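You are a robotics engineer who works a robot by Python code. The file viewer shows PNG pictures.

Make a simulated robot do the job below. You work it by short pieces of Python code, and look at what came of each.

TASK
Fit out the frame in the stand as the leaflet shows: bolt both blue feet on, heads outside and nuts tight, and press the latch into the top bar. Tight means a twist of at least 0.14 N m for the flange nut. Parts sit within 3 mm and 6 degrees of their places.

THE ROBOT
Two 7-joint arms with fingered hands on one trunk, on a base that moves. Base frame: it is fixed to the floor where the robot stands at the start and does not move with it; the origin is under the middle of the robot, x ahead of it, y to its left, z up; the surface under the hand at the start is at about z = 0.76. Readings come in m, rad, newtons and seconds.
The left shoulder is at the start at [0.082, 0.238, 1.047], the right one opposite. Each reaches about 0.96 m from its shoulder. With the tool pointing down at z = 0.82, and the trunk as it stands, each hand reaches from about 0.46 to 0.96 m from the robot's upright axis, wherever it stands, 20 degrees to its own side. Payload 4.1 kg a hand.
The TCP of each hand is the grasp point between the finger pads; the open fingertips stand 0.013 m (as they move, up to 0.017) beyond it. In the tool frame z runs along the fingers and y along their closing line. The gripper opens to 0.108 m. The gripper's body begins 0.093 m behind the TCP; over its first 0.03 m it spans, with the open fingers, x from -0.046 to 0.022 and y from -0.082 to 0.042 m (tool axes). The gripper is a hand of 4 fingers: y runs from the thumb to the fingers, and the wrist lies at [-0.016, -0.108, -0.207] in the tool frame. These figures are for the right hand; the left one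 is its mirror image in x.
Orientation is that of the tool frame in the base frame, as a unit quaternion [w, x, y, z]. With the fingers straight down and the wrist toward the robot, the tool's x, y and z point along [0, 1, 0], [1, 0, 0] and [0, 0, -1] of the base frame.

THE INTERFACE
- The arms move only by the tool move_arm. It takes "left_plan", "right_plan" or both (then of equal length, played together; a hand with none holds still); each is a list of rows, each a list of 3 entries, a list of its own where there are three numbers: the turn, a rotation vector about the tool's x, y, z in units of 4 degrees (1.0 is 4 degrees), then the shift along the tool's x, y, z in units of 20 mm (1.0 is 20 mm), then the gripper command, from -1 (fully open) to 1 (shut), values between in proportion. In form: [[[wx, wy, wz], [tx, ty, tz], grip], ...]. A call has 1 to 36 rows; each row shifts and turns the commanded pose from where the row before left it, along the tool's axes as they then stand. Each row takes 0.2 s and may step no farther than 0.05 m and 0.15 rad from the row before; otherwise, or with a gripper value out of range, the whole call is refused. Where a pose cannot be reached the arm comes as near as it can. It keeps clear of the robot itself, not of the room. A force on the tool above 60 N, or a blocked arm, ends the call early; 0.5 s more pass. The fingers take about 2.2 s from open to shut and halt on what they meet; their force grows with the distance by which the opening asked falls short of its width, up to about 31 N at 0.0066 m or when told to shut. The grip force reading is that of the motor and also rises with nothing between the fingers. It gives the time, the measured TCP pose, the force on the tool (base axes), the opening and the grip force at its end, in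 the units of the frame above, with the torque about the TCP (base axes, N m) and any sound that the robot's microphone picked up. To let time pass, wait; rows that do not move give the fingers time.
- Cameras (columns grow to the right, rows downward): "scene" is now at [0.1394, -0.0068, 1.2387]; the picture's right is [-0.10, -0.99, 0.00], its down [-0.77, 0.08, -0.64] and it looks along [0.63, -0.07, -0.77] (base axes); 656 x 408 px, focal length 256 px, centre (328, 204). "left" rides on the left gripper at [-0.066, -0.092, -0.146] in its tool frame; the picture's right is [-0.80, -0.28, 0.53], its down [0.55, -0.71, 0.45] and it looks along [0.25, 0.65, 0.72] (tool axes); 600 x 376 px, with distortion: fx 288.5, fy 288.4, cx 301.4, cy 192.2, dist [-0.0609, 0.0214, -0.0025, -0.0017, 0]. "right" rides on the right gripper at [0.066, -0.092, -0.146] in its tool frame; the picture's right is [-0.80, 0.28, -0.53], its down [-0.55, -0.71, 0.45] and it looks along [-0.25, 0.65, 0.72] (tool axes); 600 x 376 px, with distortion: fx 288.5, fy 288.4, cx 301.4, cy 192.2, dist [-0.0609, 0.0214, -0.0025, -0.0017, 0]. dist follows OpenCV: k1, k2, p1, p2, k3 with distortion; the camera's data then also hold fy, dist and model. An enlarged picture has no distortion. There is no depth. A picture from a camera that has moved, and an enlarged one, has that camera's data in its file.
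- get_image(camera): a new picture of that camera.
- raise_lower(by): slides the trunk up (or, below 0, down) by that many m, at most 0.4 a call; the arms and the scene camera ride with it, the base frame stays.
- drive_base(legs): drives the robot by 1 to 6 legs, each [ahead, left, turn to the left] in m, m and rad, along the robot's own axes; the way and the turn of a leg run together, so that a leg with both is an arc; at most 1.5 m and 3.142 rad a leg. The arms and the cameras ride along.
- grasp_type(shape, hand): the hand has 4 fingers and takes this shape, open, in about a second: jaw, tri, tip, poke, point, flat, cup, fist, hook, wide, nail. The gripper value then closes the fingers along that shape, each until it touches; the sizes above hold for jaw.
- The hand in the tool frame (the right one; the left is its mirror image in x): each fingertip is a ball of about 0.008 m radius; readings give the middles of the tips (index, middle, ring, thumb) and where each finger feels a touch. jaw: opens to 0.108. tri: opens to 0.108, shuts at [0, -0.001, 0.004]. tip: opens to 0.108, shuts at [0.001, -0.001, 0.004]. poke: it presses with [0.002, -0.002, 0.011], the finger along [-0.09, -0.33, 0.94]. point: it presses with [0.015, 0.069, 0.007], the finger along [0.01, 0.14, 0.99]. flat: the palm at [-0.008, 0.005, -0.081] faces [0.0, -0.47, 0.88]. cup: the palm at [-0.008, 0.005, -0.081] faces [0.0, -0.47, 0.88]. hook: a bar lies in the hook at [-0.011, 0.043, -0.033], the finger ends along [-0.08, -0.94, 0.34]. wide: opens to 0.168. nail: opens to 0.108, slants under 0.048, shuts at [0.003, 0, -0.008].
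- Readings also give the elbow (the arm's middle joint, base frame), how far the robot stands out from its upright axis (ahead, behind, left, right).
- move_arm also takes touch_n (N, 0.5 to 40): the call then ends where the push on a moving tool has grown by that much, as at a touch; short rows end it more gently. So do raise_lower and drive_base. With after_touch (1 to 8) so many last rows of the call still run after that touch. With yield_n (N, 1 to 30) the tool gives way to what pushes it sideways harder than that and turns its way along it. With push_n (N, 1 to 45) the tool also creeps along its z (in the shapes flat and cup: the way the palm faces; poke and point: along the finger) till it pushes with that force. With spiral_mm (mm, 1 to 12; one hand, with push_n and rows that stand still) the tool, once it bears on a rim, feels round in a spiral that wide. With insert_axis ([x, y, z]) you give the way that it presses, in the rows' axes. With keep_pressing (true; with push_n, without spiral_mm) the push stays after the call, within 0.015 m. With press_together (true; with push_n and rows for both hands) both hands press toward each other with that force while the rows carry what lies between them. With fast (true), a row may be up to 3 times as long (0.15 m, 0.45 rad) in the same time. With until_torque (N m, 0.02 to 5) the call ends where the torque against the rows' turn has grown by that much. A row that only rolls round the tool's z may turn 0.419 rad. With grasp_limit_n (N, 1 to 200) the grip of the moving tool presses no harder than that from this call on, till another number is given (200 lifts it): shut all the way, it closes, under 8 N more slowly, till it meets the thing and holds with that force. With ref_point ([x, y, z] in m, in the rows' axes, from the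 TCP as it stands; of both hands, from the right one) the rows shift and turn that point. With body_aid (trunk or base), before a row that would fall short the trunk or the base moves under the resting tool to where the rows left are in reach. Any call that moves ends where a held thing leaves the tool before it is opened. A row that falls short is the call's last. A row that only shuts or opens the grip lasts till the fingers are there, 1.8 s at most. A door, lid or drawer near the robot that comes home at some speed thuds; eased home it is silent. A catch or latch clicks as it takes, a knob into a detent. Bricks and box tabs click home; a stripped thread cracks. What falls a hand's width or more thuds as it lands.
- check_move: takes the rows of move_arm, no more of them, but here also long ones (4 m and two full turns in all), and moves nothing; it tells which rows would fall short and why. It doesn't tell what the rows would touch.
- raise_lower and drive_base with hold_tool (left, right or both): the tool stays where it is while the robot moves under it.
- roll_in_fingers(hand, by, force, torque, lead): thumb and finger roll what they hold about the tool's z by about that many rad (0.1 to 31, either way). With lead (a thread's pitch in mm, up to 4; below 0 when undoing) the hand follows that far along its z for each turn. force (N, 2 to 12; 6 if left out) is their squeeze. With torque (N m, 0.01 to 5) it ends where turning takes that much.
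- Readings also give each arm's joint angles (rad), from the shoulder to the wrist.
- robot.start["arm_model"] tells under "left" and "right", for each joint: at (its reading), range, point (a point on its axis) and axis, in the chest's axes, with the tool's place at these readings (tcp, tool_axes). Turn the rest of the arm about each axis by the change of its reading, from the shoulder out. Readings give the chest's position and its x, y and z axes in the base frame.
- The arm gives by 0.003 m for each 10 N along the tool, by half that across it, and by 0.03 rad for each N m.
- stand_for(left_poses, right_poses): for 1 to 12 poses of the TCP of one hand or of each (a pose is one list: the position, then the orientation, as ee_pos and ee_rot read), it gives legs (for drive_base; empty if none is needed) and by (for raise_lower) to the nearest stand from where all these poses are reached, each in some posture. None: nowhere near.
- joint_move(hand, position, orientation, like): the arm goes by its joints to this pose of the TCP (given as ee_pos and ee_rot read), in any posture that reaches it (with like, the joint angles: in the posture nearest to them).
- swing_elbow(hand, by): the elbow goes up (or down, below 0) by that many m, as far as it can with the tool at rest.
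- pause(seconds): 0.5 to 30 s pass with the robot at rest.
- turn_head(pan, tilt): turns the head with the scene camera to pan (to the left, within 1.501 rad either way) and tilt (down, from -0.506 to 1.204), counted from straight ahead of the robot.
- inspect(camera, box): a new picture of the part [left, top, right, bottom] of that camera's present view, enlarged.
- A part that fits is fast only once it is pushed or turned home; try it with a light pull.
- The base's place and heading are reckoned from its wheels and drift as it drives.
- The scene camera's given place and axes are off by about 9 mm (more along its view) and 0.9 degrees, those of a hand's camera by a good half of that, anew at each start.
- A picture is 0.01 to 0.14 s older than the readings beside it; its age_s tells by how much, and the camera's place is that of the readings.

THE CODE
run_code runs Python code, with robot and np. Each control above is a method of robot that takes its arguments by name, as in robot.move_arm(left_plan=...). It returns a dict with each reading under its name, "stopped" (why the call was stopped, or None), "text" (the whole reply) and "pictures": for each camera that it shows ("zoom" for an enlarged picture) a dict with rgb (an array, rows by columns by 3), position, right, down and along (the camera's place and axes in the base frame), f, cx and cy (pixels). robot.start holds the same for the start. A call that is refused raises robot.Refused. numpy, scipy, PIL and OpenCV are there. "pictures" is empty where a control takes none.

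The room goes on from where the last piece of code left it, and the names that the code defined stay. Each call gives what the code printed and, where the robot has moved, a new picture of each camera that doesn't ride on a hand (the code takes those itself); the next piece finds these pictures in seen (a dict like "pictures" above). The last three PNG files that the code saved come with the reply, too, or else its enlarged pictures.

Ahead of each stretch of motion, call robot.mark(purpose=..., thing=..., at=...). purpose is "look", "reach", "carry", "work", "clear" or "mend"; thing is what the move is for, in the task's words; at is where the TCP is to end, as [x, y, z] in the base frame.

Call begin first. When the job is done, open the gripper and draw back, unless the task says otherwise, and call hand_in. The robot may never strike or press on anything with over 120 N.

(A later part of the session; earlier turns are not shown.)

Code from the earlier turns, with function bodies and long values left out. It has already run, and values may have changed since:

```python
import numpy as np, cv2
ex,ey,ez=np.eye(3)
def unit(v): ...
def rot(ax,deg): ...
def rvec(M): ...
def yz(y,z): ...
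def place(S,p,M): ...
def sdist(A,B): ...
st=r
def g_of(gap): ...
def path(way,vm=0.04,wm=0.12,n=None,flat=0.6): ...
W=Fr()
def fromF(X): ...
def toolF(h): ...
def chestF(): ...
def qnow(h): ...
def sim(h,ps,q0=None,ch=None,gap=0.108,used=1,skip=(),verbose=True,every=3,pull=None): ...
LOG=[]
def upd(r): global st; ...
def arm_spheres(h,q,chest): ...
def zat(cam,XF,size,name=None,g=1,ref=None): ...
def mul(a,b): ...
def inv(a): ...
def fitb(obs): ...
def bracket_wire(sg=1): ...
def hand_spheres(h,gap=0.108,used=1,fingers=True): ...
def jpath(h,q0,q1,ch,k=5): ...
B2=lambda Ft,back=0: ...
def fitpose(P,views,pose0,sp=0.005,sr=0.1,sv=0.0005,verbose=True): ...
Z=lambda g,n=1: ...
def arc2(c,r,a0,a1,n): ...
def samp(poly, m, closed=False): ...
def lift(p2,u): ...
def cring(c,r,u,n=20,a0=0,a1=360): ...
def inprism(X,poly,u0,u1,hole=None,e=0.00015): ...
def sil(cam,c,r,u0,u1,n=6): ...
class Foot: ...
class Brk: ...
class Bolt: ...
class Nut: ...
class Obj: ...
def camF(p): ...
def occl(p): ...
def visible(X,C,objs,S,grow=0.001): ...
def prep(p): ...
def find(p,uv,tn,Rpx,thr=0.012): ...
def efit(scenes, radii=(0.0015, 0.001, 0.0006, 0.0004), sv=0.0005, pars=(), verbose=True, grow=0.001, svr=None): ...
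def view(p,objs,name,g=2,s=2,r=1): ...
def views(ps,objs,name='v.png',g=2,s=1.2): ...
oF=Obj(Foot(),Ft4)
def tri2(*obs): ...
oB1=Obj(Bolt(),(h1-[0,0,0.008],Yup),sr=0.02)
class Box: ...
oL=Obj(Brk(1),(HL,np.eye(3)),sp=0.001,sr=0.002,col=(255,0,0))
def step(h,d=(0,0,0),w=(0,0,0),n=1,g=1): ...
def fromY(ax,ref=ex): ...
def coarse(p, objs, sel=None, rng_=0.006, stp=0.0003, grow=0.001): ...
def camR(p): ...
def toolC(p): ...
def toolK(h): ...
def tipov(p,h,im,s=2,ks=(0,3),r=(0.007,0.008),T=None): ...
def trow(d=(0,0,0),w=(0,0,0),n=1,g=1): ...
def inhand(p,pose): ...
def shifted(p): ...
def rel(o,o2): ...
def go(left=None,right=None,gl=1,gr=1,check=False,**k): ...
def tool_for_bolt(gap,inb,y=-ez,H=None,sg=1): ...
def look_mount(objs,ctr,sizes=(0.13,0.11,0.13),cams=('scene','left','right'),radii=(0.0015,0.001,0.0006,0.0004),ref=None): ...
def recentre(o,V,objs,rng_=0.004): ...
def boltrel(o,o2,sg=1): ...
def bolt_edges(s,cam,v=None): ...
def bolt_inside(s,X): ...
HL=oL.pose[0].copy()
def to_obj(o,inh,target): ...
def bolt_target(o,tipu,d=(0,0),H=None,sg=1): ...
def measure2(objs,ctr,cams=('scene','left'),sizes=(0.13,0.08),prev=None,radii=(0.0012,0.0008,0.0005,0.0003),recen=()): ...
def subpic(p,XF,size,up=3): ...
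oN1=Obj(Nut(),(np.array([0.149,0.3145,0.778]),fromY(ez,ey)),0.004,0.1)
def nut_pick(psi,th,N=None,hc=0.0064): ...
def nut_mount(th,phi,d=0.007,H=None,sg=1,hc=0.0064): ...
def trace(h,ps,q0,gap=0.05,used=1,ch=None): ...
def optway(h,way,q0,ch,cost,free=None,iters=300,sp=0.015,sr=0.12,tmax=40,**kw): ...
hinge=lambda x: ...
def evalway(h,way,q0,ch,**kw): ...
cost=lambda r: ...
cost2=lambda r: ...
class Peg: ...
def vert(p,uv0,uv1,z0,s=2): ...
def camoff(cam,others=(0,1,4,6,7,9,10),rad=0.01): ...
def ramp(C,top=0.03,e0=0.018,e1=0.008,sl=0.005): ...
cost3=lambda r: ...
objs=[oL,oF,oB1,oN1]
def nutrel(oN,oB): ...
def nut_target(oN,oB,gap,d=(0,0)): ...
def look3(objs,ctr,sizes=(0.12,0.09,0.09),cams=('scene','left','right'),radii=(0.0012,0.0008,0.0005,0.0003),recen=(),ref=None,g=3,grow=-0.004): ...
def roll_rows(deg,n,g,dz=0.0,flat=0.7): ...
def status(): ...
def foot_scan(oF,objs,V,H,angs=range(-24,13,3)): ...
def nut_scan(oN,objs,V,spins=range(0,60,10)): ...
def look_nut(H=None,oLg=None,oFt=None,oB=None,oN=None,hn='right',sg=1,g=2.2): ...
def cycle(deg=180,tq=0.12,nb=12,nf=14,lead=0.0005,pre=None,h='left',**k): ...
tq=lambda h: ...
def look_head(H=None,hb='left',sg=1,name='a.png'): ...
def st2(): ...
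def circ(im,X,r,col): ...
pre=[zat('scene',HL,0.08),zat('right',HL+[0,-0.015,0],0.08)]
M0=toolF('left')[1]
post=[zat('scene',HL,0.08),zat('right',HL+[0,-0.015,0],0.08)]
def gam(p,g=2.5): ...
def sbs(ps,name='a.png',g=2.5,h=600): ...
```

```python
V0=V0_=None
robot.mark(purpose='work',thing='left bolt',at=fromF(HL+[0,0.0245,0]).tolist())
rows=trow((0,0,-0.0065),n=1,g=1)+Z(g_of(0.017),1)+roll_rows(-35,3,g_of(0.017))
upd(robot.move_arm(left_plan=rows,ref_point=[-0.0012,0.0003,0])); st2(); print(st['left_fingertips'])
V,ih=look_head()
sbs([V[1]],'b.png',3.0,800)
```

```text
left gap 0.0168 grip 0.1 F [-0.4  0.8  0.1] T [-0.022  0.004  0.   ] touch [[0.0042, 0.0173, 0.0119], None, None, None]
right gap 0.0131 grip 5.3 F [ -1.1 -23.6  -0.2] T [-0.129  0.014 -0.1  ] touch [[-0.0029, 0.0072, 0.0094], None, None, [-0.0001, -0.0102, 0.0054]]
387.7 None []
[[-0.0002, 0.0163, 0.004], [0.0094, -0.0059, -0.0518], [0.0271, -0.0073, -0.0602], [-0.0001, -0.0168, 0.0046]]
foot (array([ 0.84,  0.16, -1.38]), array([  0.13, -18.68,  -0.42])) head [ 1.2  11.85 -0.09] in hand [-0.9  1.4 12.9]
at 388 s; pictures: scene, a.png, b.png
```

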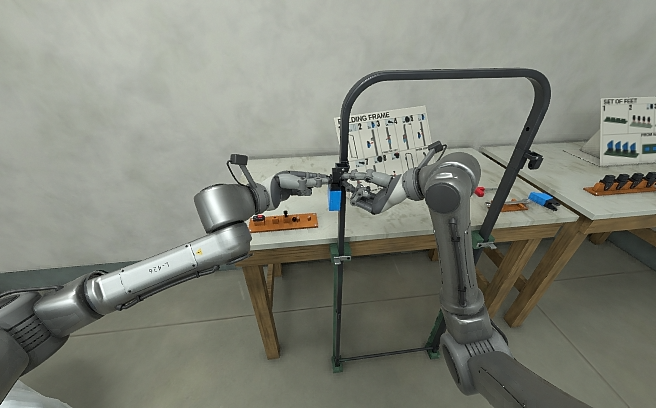

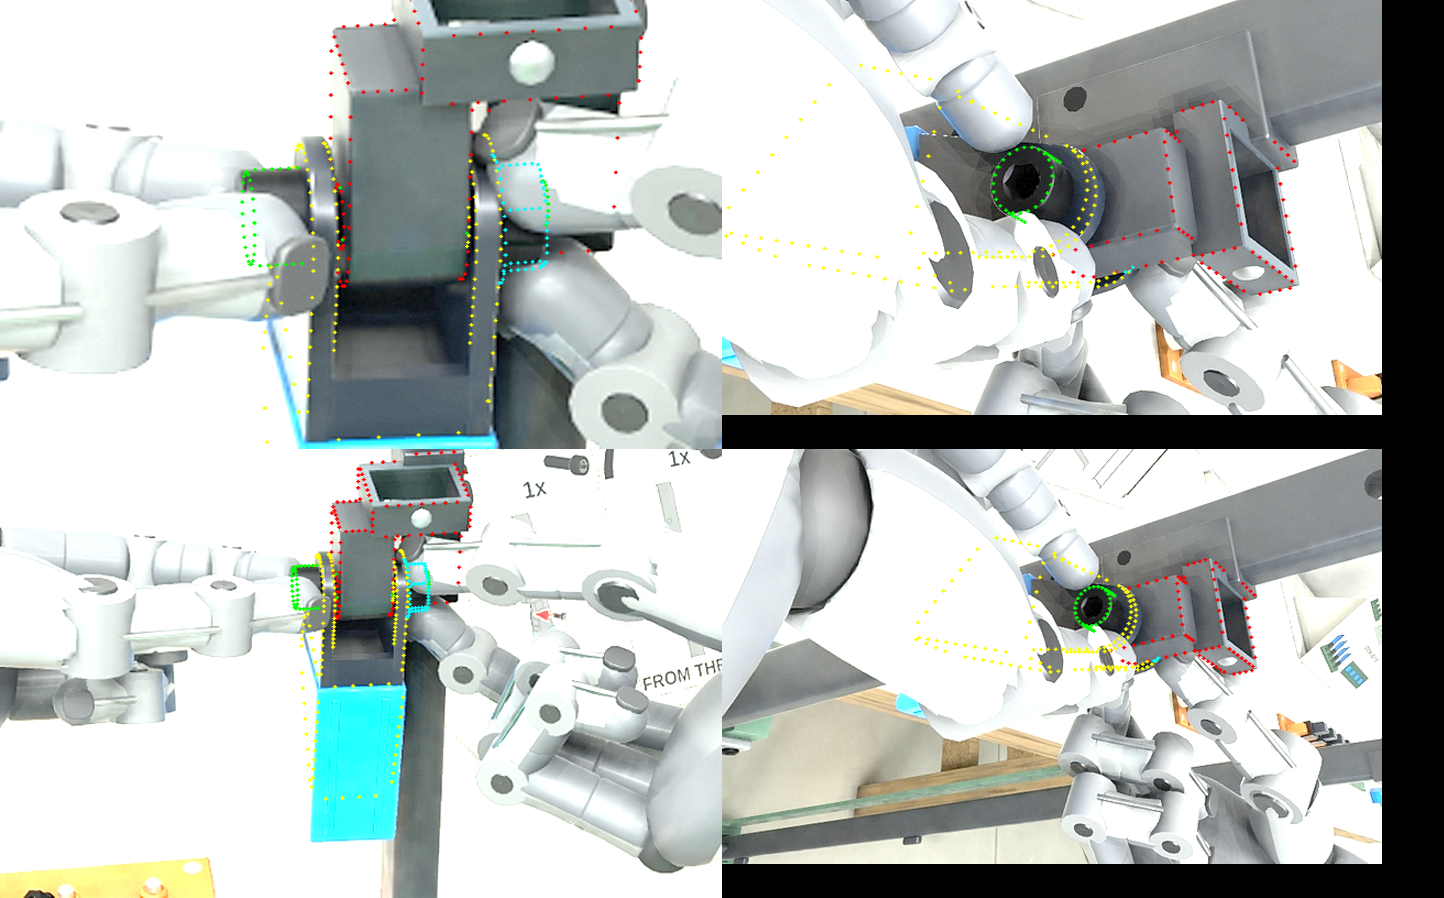

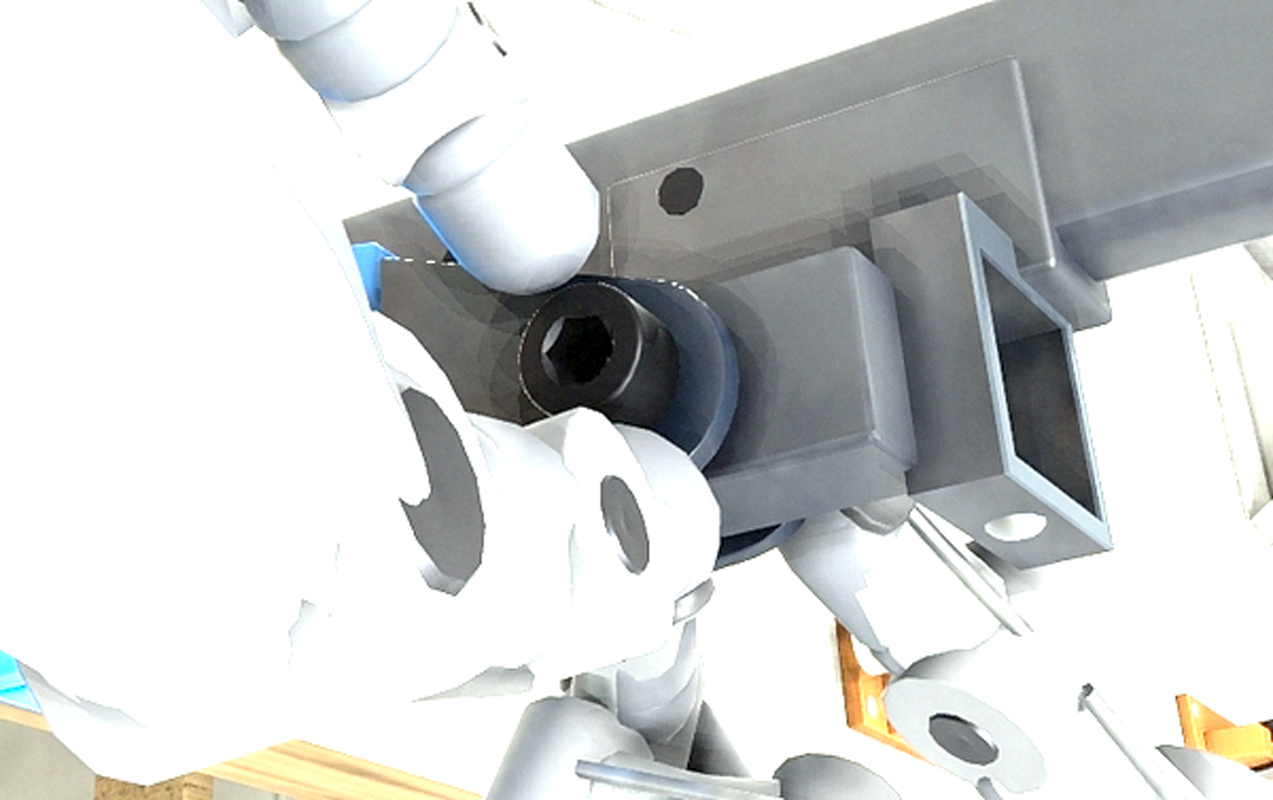

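```python
sock0=V[1]
g0=g_of(0.0075)
rows=trow((-0.0005,0.0015,-0.0003),n=1,g=g_of(0.017))+Z(g0,1)+trow((0,0,0.005),n=2,g=g0)+Z(g0,2)
upd(robot.move_arm(left_plan=rows,grasp_limit_n=31)); st2(); print(st['left_fingertips'])
V=[zat('scene',HL+[0,0.008,0],0.08,name='a.png',g=2.0)]
```

```text
left gap 0.0103 grip 15.0 F [-3.1 15.7  1.4] T [-0.029 -0.008 -0.06 ] touch [None, None, None, [-0.0021, -0.0053, 0.0058]]
right gap 0.0134 grip 4.9 F [ -1.5 -25.8   0.1] T [-0.047  0.018 -0.09 ] touch [[-0.0025, 0.007, 0.0075], None, None, [-0.0007, -0.0125, 0.0071]]
389.6 None []
[[-0.0024, 0.0049, 0.0025], [0.0101, -0.0034, -0.0609], [0.0271, -0.0061, -0.069], [-0.0023, -0.0051, 0.0006]]
at 391 s; pictures: scene, a.png
```

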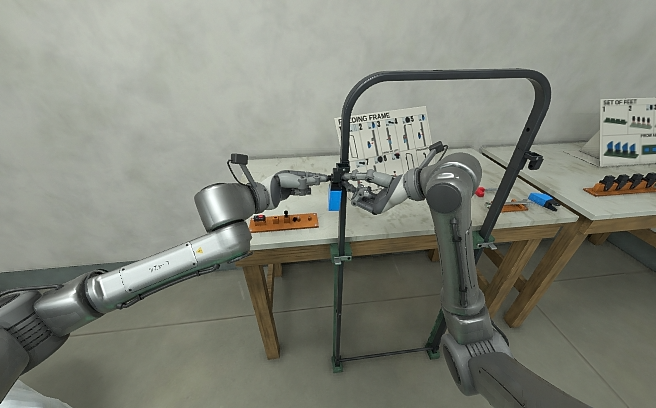

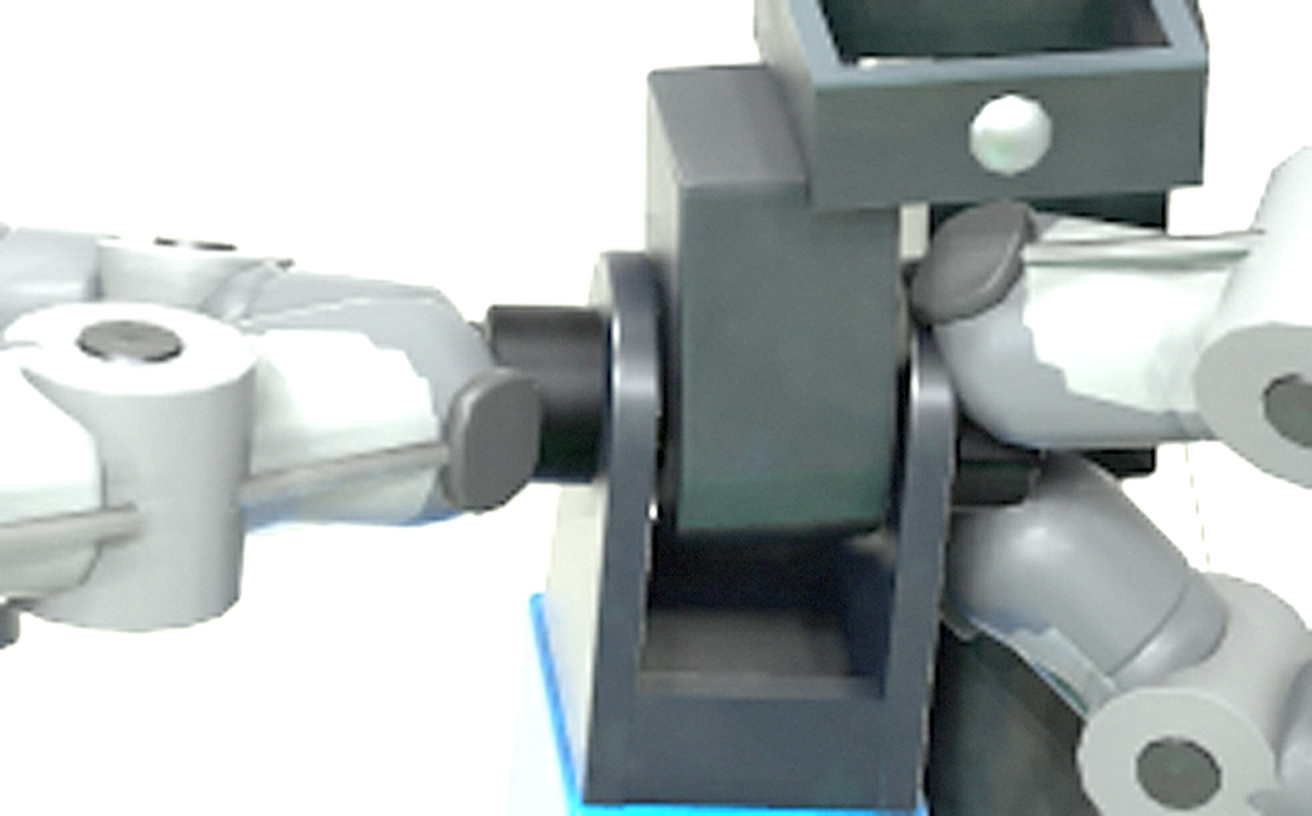

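```python
Hd=HL+np.array([0.0005,0.0124,0.0002]); M0=toolF('left')[1]; A0=(Hd-M0@np.array([-0.0004,-0.0001,0.0082]),M0)
def side(e,th,out=0.0,Hd=Hd,sg=1,c=(-0.0006,-0.0004,0.0005),flip=1):
    e=np.radians(e); th=np.radians(th)
    z=-sg*np.cos(th)*ey+np.sin(th)*(np.cos(e)*ex-np.sin(e)*ez); y=flip*(np.sin(e)*ex+np.cos(e)*ez); M=yz(y,z)
    return (Hd+sg*(0.0074+out)*ey-M@(np.array(c)*[sg,1,1]),M)
print(A0[0],toolF('left')[0],M0.round(2))
for e,th in ((75,78),(60,78),(45,75)):
    w=[(A0[0]-M0[:,2]*0.011,M0),side(e+15,40,0.005),side(e,th,0.003)]
    ps=path(w,wm=0.14); print(e,th); q=sim('left',ps,gap=0.022,skip=('footL','brL'),every=50)
    q=sim('left',path([side(e,th),side(e-25,th),side(e-50,th)]),q0=q,gap=0.013,skip=('footL','brL'),every=50)
    Sr=np.vstack([arm_spheres('right',qnow('right'),chestF()),place(hand_spheres('right',0.013),*toolF('right'))])
    for ee in (e,e-50): print('to right arm',sdist(place(hand_spheres('left',0.013),*side(ee,th))[:-26],Sr).round(3))
```

```text
[0.0002 0.2732 0.9961] [0.0024 0.2818 0.9956] [[-0.28  0.96  0.01]
 [ 0.    0.01 -1.  ]
 [-0.96 -0.28 -0.  ]]
75 78
0 [0.    0.284 0.996] [ 0.97  0.77 -0.98  1.99  0.44 -0.51  2.59] e0.000 m0.41 (0.138, 'footL') (0.032, 'legL') b0.33 [-0.26  0.78  0.93]
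13 [0.001 0.276 0.997] [ 1.87  0.73 -1.62  2.01  0.85 -1.21  2.  ] e0.000 m0.51 (0.109, 'legL') (0.024, 'legL') b0.26 [-0.22  0.67  1.21]
left rows 14 min margin 0.41 arm (0.109, 'legL') hand (0.024, 'legL') err 0.0001
0 [0.001 0.273 0.997] [ 1.86  0.72 -1.63  2.02  0.8  -1.23  2.02] e0.000 m0.50 (0.111, 'legL') (0.021, 'legL') b0.26 [-0.22  0.67  1.21]
9 [0.    0.273 0.997] [ 1.73  0.56 -1.96  2.01 -0.22 -1.72  2.32] e0.000 m0.28 (0.117, 'footL') (0.023, 'legL') b0.27 [-0.19  0.63  1.14]
left rows 10 min margin 0.28 arm (0.111, 'legL') hand (0.021, 'legL') err 0.0000
to right arm 0.027
to right arm 0.024
60 78
0 [0.    0.284 0.996] [ 0.96  0.77 -0.97  1.99  0.42 -0.51  2.59] e0.000 m0.41 (0.139, 'footL') (0.032, 'legL') b0.33 [-0.27  0.78  0.92]
14 [0.    0.276 0.997] [ 1.69  0.69 -1.55  2.08  0.45 -1.42  2.02] e0.000 m0.43 (0.116, 'footL') (0.024, 'legL') b0.27 [-0.2   0.67  1.15]
left rows 15 min margin 0.41 arm (0.116, 'footL') hand (0.024, 'legL') err 0.0002
0 [0.    0.273 0.997] [ 1.69  0.68 -1.56  2.08  0.41 -1.44  2.04] e0.000 m0.43 (0.115, 'footL') (0.022, 'legL') b0.27 [-0.2   0.67  1.15]
9 [0.    0.273 0.997] [ 1.59  0.51 -1.93  1.86 -0.55 -1.8   2.23] e0.000 m0.20 (0.111, 'footL') (0.023, 'legL') b0.27 [-0.18  0.63  1.08]
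left rows 10 min margin 0.20 arm (0.111, 'footL') hand (0.022, 'legL') err 0.0000
to right arm 0.026
to right arm 0.023
45 75
0 [0.    0.284 0.996] [ 0.96  0.76 -0.96  1.99  0.41 -0.51  2.6 ] e0.000 m0.41 (0.139, 'footL') (0.032, 'legL') b0.33 [-0.27  0.78  0.92]
15 [0.    0.276 0.997] [ 1.44  0.64 -1.44  2.08 -0.   -1.52  1.92] e0.000 m0.43 (0.116, 'footL') (0.026, 'legL') b0.27 [-0.19  0.68  1.05]
left rows 16 min margin 0.41 arm (0.116, 'footL') hand (0.026, 'legL') err 0.0002
0 [0.    0.273 0.997] [ 1.44  0.63 -1.46  2.07 -0.05 -1.52  1.93] e0.000 m0.44 (0.115, 'footL') (0.023, 'legL') b0.27 [-0.19  0.68  1.05]
9 [-0.     0.273  0.997] [ 1.37  0.51 -1.77  1.66 -0.99 -1.68  2.15] e0.000 m0.33 (0.095, 'footL') (0.024, 'legL') b0.30 [-0.19  0.65  1.  ]
left rows 10 min margin 0.33 arm (0.095, 'footL') hand (0.023, 'legL') err 0.0000
to right arm 0.025
to right arm 0.023
at 391 s; pictures: none, as the robot has not moved
```

```python
E0,TH=80,78
w=[A0,(A0[0]-M0[:,2]*0.011,M0),side(E0+13,40,0.005),side(E0,TH,0.003)]
ps=path(w,vm=0.012,wm=0.14); print(len(ps))
robot.mark(purpose='reach',thing='left bolt',at=fromF(ps[-1][0]).tolist())
gs=[g0]+[g_of(0.021)]*(len(ps)-1)
r=go(left=(A0,ps),gl=gs,check=True); st2(); AL=ps[-1]
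V=[zat('scene',HL+[0,0.008,0],0.08),zat('left',HL+[0,0.012,0],0.09)]
sbs(V[:1],'a.png',2.2,700); sbs(V[1:],'b.png',2.2,700)
```

```text
17
every row is in reach
left gap 0.0212 grip 0.1 F [0.5 0.7 0.9] T [-0.029 -0.008 -0.03 ] touch None
right gap 0.0128 grip 5.3 F [ -0.1 -23.4  -0.5] T [-0.098  0.013 -0.09 ] touch [[-0.002, 0.0072, 0.0092], None, None, [-0.0009, -0.0114, 0.0064]]
395.6 None []
at 396 s; pictures: scene, a.png, b.png
```

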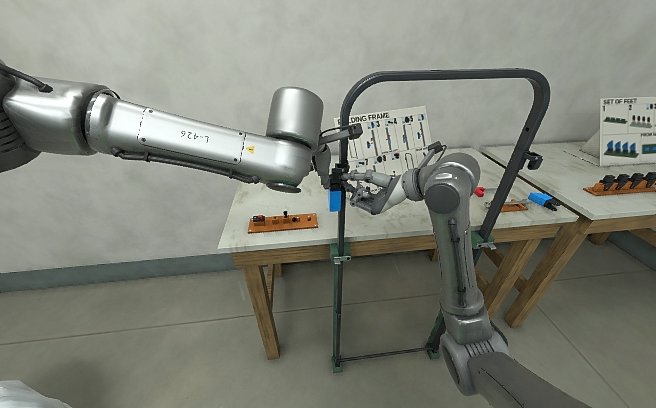

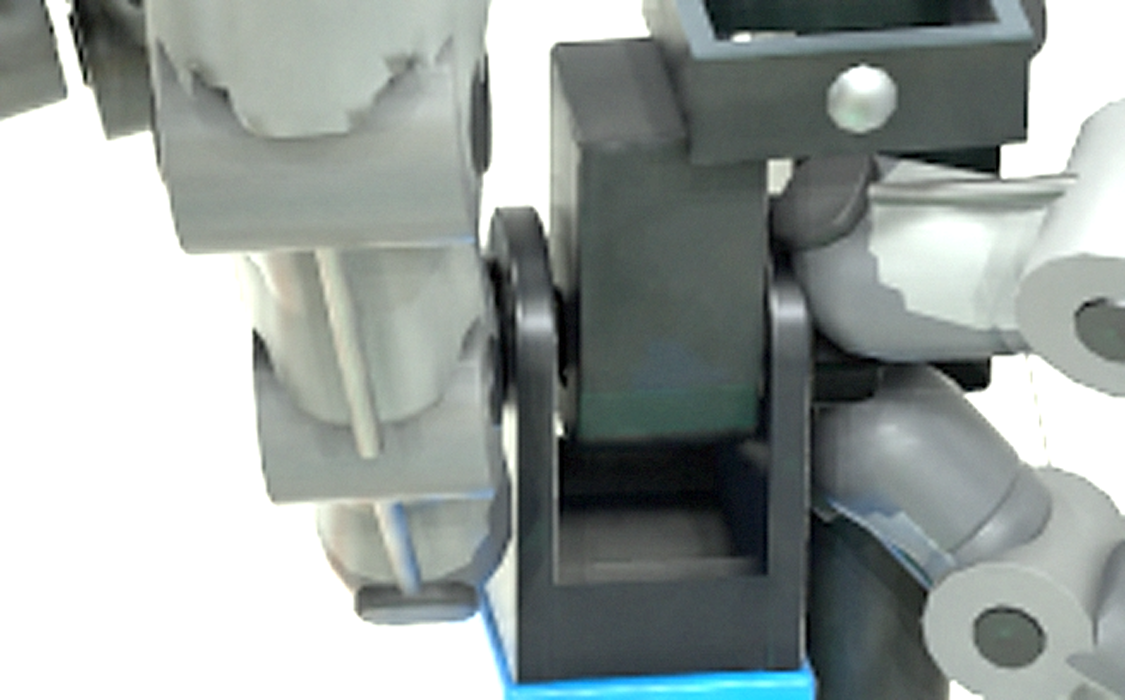

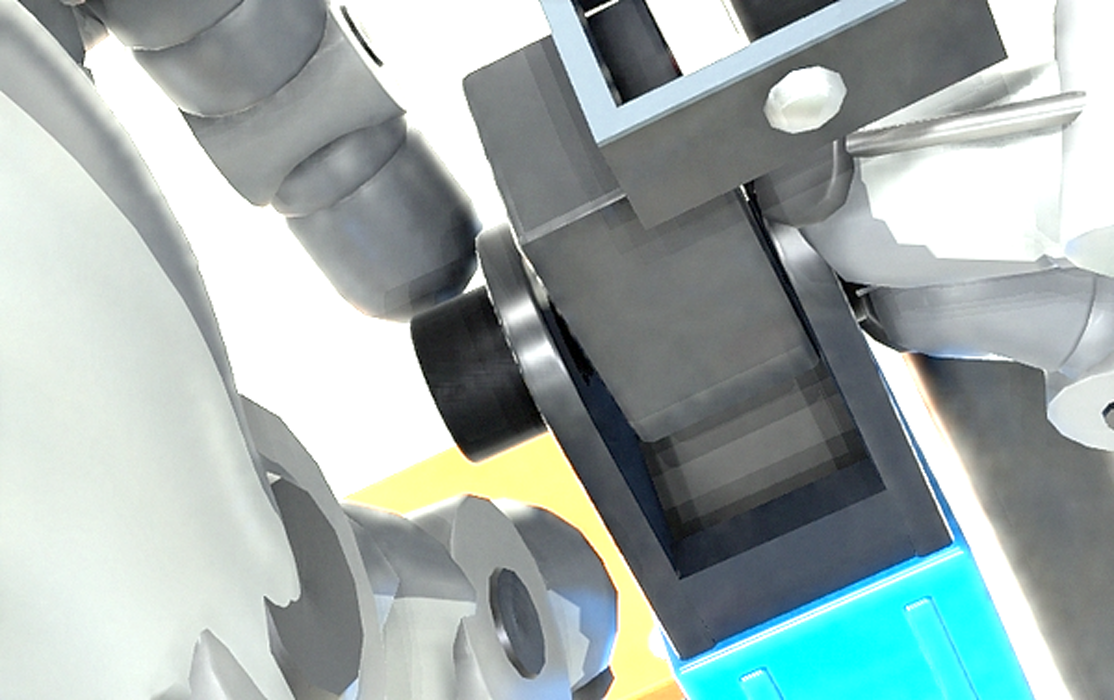

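```python
oF.pose=(oL.pose[0]+[0.0003,0.0012,0.0],rot(ey,-1.6)); oB1.pose=(oL.pose[0]+[0.0005,0.0135,0.0002],np.eye(3)); oN1.fit=False
V=[zat('scene',HL+[0,0.0,0],0.10),zat('left',HL+[0,0.008,0],0.10),zat('scene',HL+[0,0,-0.03],0.22)]
for p in V[:2]: p['sv']=0.001 if p['cam']=='scene' else 0.002; p['dv0'],sc=coarse(p,objs,[oL],rng_=0.005)
V[2]['dv0']=V[0]['dv0']; V[2]['sv']=0.001
efit([(V,objs)],grow=-0.004,verbose=False); oN1.fit=True
views(V,objs,'a.png',g=2.2,s=1.1)
Q=(oB1.pose[0]+0.0074*ey,np.eye(3)); print('foot',rel(oF,oL),'head',((oB1.pose[0]-oL.pose[0])*1000).round(2),'Q in hand',(inhand(V[1],Q)[0]*1000).round(1),'dv',[np.round(p['dv']*1000,1) for p in V]); print(st['left_fingertips']); print('expected',(mul(inv(AL),(Hd+0.0074*ey,np.eye(3)))[0]*1000).round(1))
```

```text
foot (array([-1.18,  0.88,  0.8 ]), array([ 0.78, -0.17,  0.18])) head [ 2.15 13.58 -1.28] Q in hand [-1.8 -0.1  0.7] dv [array([ 0.2, -0.1, -0.1]), array([-0.1, -0.1, -0.1]), array([-0.4, -0.1,  0.2])]
[[0.0002, 0.0179, 0.0051], [0.0085, -0.0043, -0.0512], [0.0263, -0.0087, -0.0602], [0.0006, -0.0189, 0.0028]]
expected [-3.5 -0.4  1.1]
at 396 s; pictures: a.png
```

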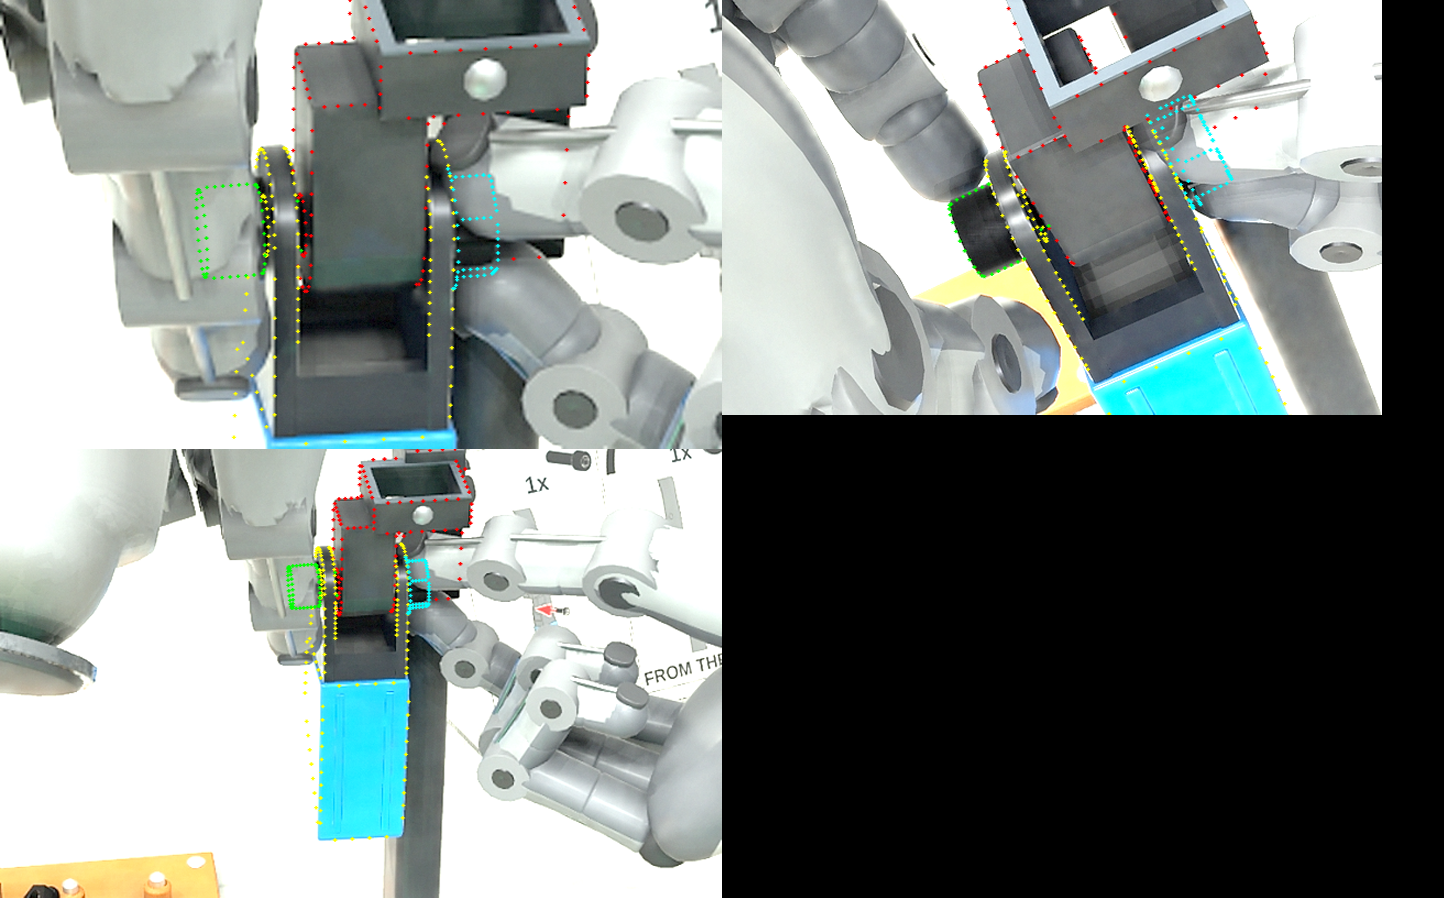

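```python
robot.mark(purpose='work',thing='left bolt',at=fromF(side(E0,TH)[0]).tolist())
rows=step('left',(-0.0004,-0.0027,0),n=2,g=g_of(0.017))+Z(1,2)
upd(robot.move_arm(left_plan=rows,grasp_limit_n=22)); st2(); print(st['left_fingertips'])
V=[zat('scene',HL+[0,0.008,0],0.08),zat('left',HL+[0,0.012,0],0.09)]
sbs(V[:1],'a.png',2.2,600); sbs(V[1:],'b.png',2.2,600)
```

```text
left gap 0.0129 grip 22.4 F [-1.1  2.8  0.7] T [0.051 0.004 0.02 ] touch [[-0.0019, 0.0042, 0.0015], None, None, [-0.0011, -0.0063, 0.0014]]
right gap 0.0128 grip 5.2 F [ -1.  -23.9   0.5] T [-0.1    0.023 -0.1  ] touch [[-0.0022, 0.0073, 0.0092], None, None, [-0.0007, -0.0121, 0.0067]]
397.2 None []
[[-0.0012, 0.0085, 0.0034], [0.0091, -0.0036, -0.0609], [0.0271, -0.0069, -0.0696], [-0.0009, -0.0116, 0.0016]]
at 397 s; pictures: scene, a.png, b.png
```

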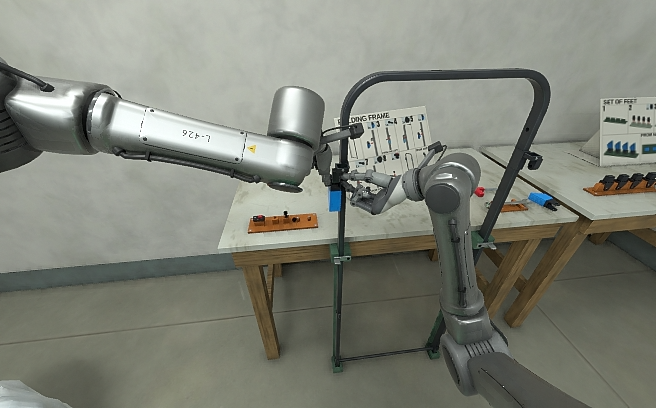

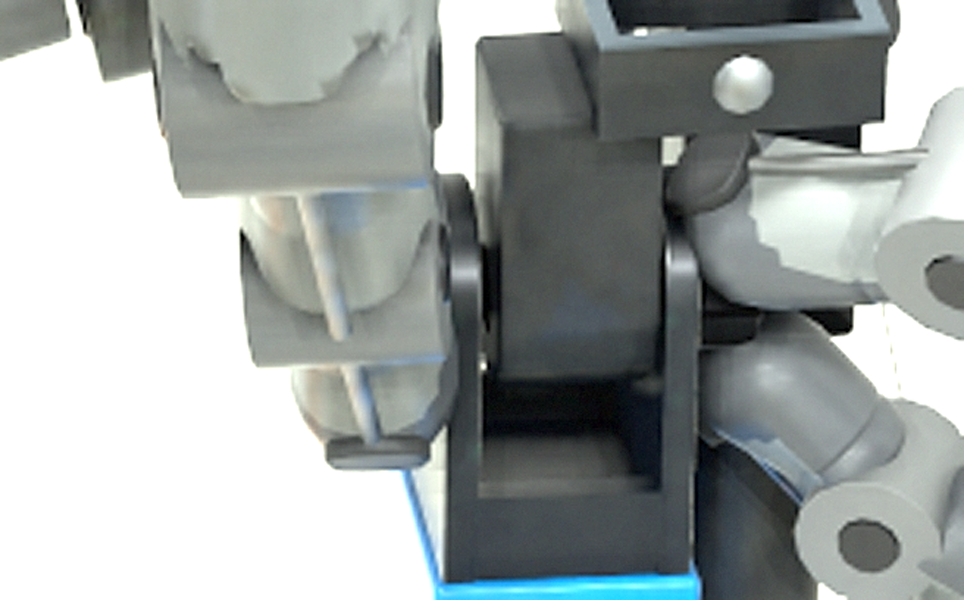

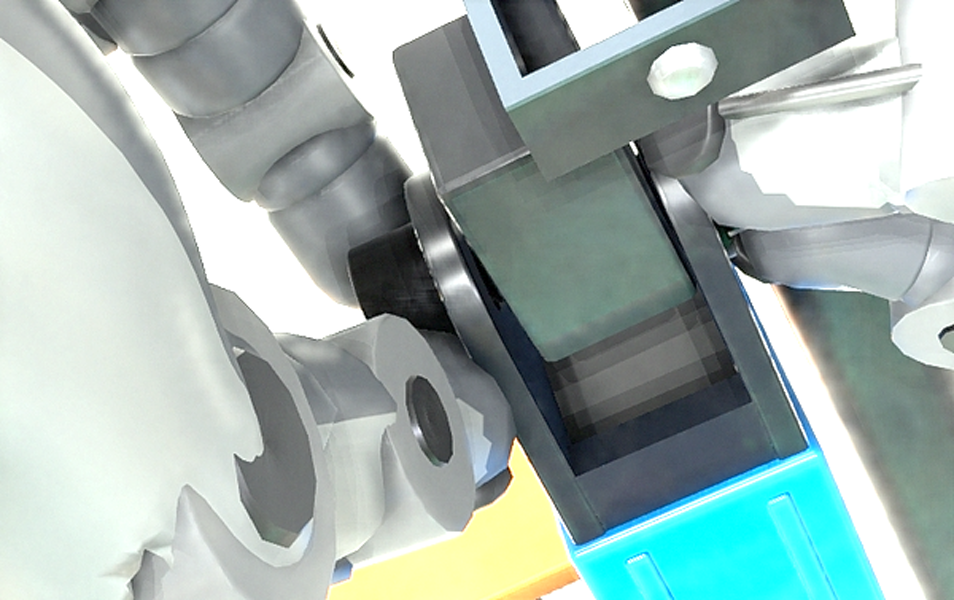

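```python
pre=[zat('scene',HL,0.08),zat('right',HL+[0,-0.015,0],0.08)]
M0=toolF('left')[1]; RPs=[-0.0015,-0.001,0.0012]
rows=step('left',w=-ey*np.radians(42),n=11,g=1)
upd(robot.move_arm(left_plan=rows,ref_point=RPs,until_torque=0.18))
print('turned',np.degrees(rvec(toolF('left')[1]@M0.T)).round(1)); st2(); print(st['left_fingertips'])
post=[zat('scene',HL,0.08),zat('right',HL+[0,-0.015,0],0.08)]
sbs([pre[0],post[0]],'a.png',3.0,450); sbs([pre[1],post[1]],'b.png',2.5,450)
```

```text
turned [  0.  -41.5   0.3]
left gap 0.008 grip 21.7 F [ 7.1  3.8 -2.6] T [-0.002  0.041  0.07 ] touch [[-0.004, 0.0055, -0.0038], None, None, [-0.0024, -0.0053, -0.0022]]
right gap 0.0129 grip 5.5 F [ -3.3 -25.4   0.3] T [-0.007 -0.117 -0.02 ] touch [[-0.0024, 0.007, 0.0088], None, None, [-0.0017, -0.0122, 0.0062]]
399.9 None []
[[-0.0027, 0.0057, 0.0023], [0.009, -0.0032, -0.0645], [0.027, -0.004, -0.0713], [-0.0008, -0.0089, 0.0025]]
at 400 s; pictures: scene, a.png, b.png
```

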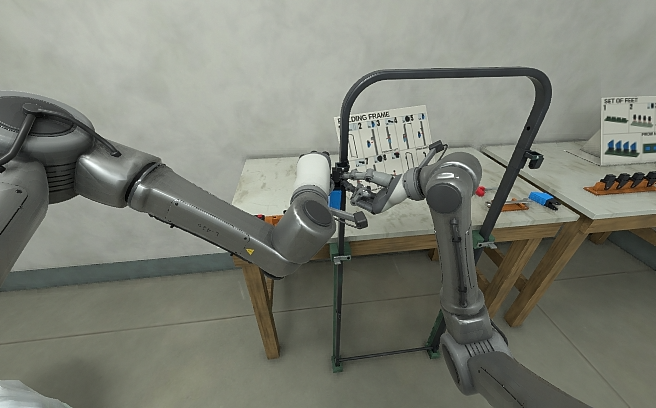

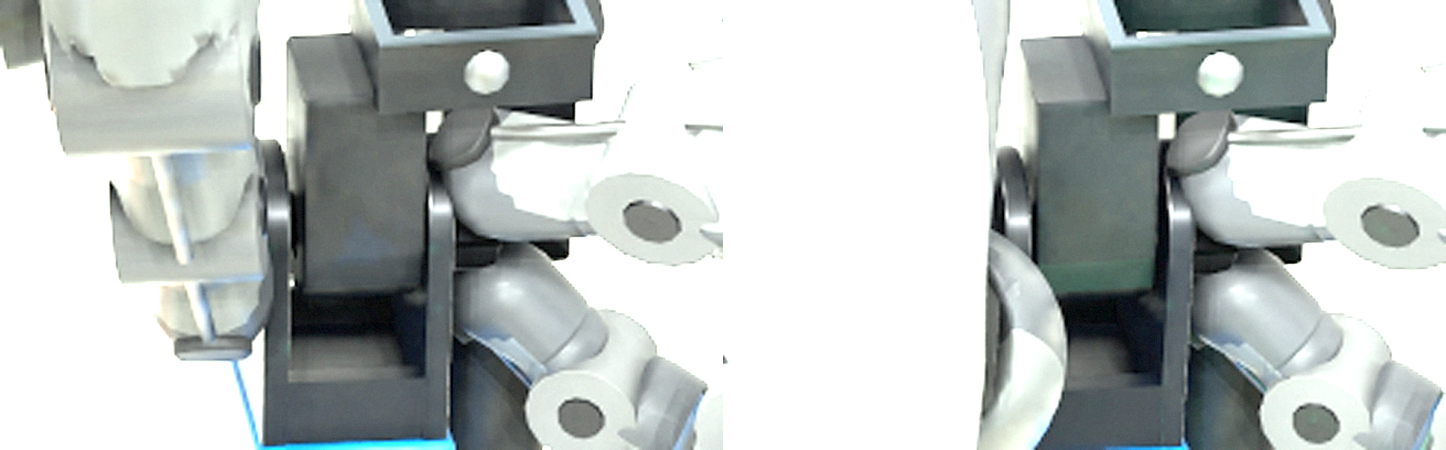

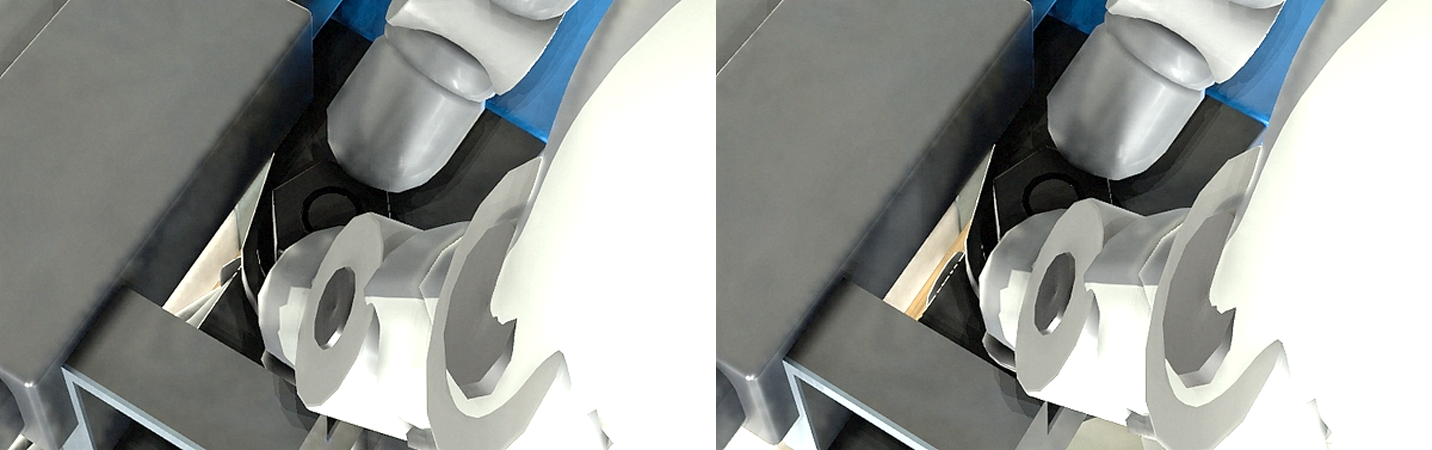

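```python
def avg(n=8):
    rs=[robot.get_image(camera='left') for _ in range(n)]
    for h in ('left','right'):
        if h+'_torque' not in rs[0]: print(rs[0].keys()); return
        T=np.array([r[h+'_torque'] for r in rs])@W.R; Fv=np.array([r[h+'_force'] for r in rs])@W.R
        print(h,'F',Fv.mean(0).round(1),Fv.std(0).round(1),'T',T.mean(0).round(3),T.std(0).round(3))
    print([r['t'] for r in rs])
avg(4)
V=[zat('left',HL+[0,0.012,0],0.09)]; sbs(V,'b.png',2.2,700)
print([(l['t'],(np.array(l['left_torque'])@W.R)[1].round(2),(np.array(l['right_torque'])@W.R)[1].round(2)) for l in LOG[-22:] if 'left_torque' in l])
```

```text
dict_keys(['stopped', 'text', 'taken', 'pictures'])
[(337.2, np.float64(-0.02), np.float64(0.05)), (340.5, np.float64(0.04), np.float64(-0.03)), (342.6, np.float64(0.06), np.float64(-0.08)), (343.9, np.float64(-0.02), np.float64(0.02)), (345.8, np.float64(-0.01), np.float64(0.02)), (349.0, np.float64(0.01), np.float64(0.02)), (352.3, np.float64(0.02), np.float64(-0.03)), (353.1, np.float64(0.0), np.float64(-0.03)), (354.3, np.float64(0.0), np.float64(-0.03)), (356.4, np.float64(0.0), np.float64(-0.05)), (360.0, np.float64(0.08), np.float64(-0.08)), (364.2, np.float64(0.0), np.float64(-0.0)), (365.1, np.float64(-0.0), np.float64(0.02)), (380.3, np.float64(-0.02), np.float64(0.0)), (381.9, np.float64(0.01), np.float64(0.04)), (383.4, np.float64(-0.02), np.float64(0.0)), (385.5, np.float64(0.08), np.float64(-0.07)), (387.7, np.float64(0.0), np.float64(0.01)), (389.6, np.float64(-0.01), np.float64(0.02)), (395.6, np.float64(-0.01), np.float64(0.01)), (397.2, np.float64(0.0), np.float64(0.02)), (399.9, np.float64(0.04), np.float64(-0.12))]
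at 400 s; pictures: b.png
```

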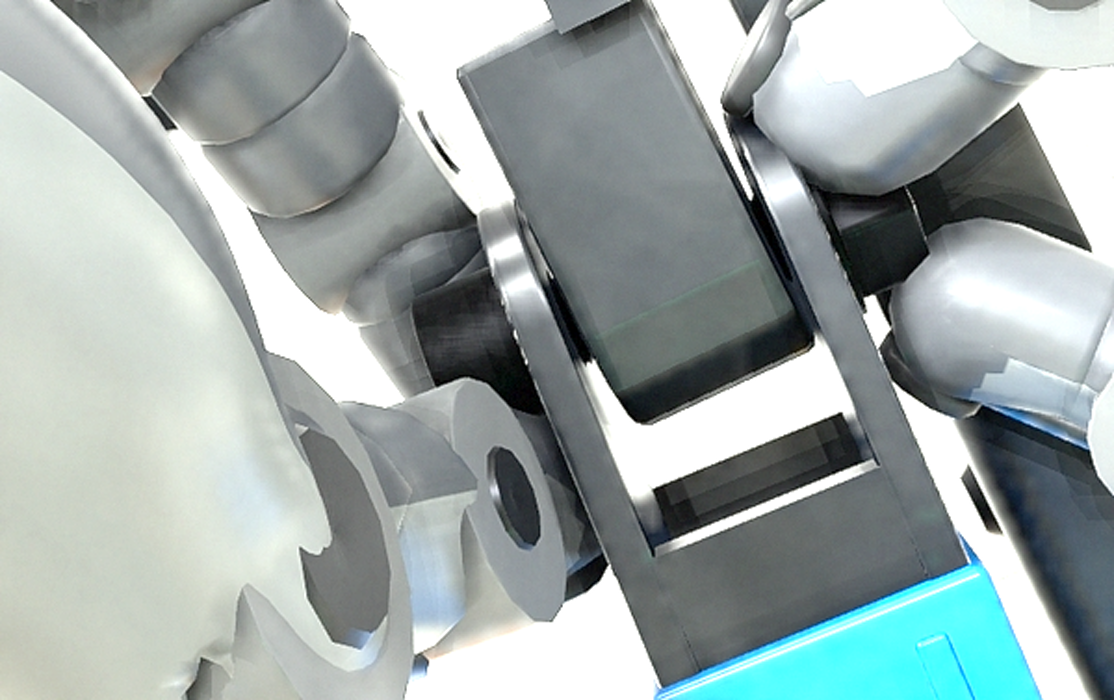

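```python
robot.mark(purpose='work',thing='left bolt',at=fromF(side(70,TH)[0]).tolist())
rows=Z(g_of(0.018),1)+step('left',w=ey*np.radians(32),n=5,g=g_of(0.018))
upd(robot.move_arm(left_plan=rows,ref_point=RPs)); st2(); print(st['left_fingertips'])
def look_side(H=None,h='left',sg=1):
    H=HL if H is None else H; oLg,oFt,oB,oN=objs
    oFt.pose=(oLg.pose[0]+[0.0,0.0009*sg,0.0],rot(ey,-1.0)); oB.pose=(oLg.pose[0]+[0.0003,0.0133*sg,0.0],np.diag([1,sg,sg*1.0])); oN.fit=False
    V=[zat('scene',H,0.10),zat(h,H+[0,0.008*sg,0],0.10),zat('scene',H+[0,0,-0.03],0.22)]
    for p in V[:2]: p['sv']=0.001 if p['cam']=='scene' else 0.002; p['dv0'],sc=coarse(p,objs,[oLg],rng_=0.005)
    V[2]['dv0']=V[0]['dv0']; V[2]['sv']=0.001
    efit([(V,objs)],grow=-0.004,verbose=False); oN.fit=True
    views(V,objs,'a.png',g=2.2,s=1.1)
    c=camF(V[1])['position']; d=unit(oB.pose[0]-c); P=oB.pose[0]; t=-((P-oLg.pose[0])[[0,2]]@d[[0,2]])/(d[[0,2]]@d[[0,2]]); P2=P+t*d
    for X in (P,P2): print('head',((X-oLg.pose[0])*1000).round(2),'Q in hand',(inhand(V[1],(X+0.0074*ey*sg,np.eye(3)))[0]*1000).round(1))
    print('foot',rel(oFt,oLg)); return V
V=look_side()
```

```text
left gap 0.0173 grip 1.4 F [ 0.6  2.4 -0.5] T [-0.008  0.029 -0.02 ] touch [None, None, None, [-0.0053, -0.0128, 0.0031]]
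right gap 0.0129 grip 5.5 F [ -0.7 -23.5   0.8] T [-0.113  0.029 -0.05 ] touch [[-0.0023, 0.0069, 0.0097], None, None, [-0.0014, -0.0113, 0.0057]]
402.4 None []
[[-0.0012, 0.0137, 0.003], [0.0093, -0.0033, -0.0604], [0.0268, -0.0061, -0.068], [0.0004, -0.014, 0.0025]]
head [ 0.32 13.01  0.89] Q in hand [-1.5 -0.7 -1.3]
head [ 0.57 13.05  0.68] Q in hand [-1.4 -0.5 -1. ]
foot (array([-1.23,  0.9 ,  0.88]), array([ 1.11, -0.02,  0.34]))
at 402 s; pictures: scene, a.png
```

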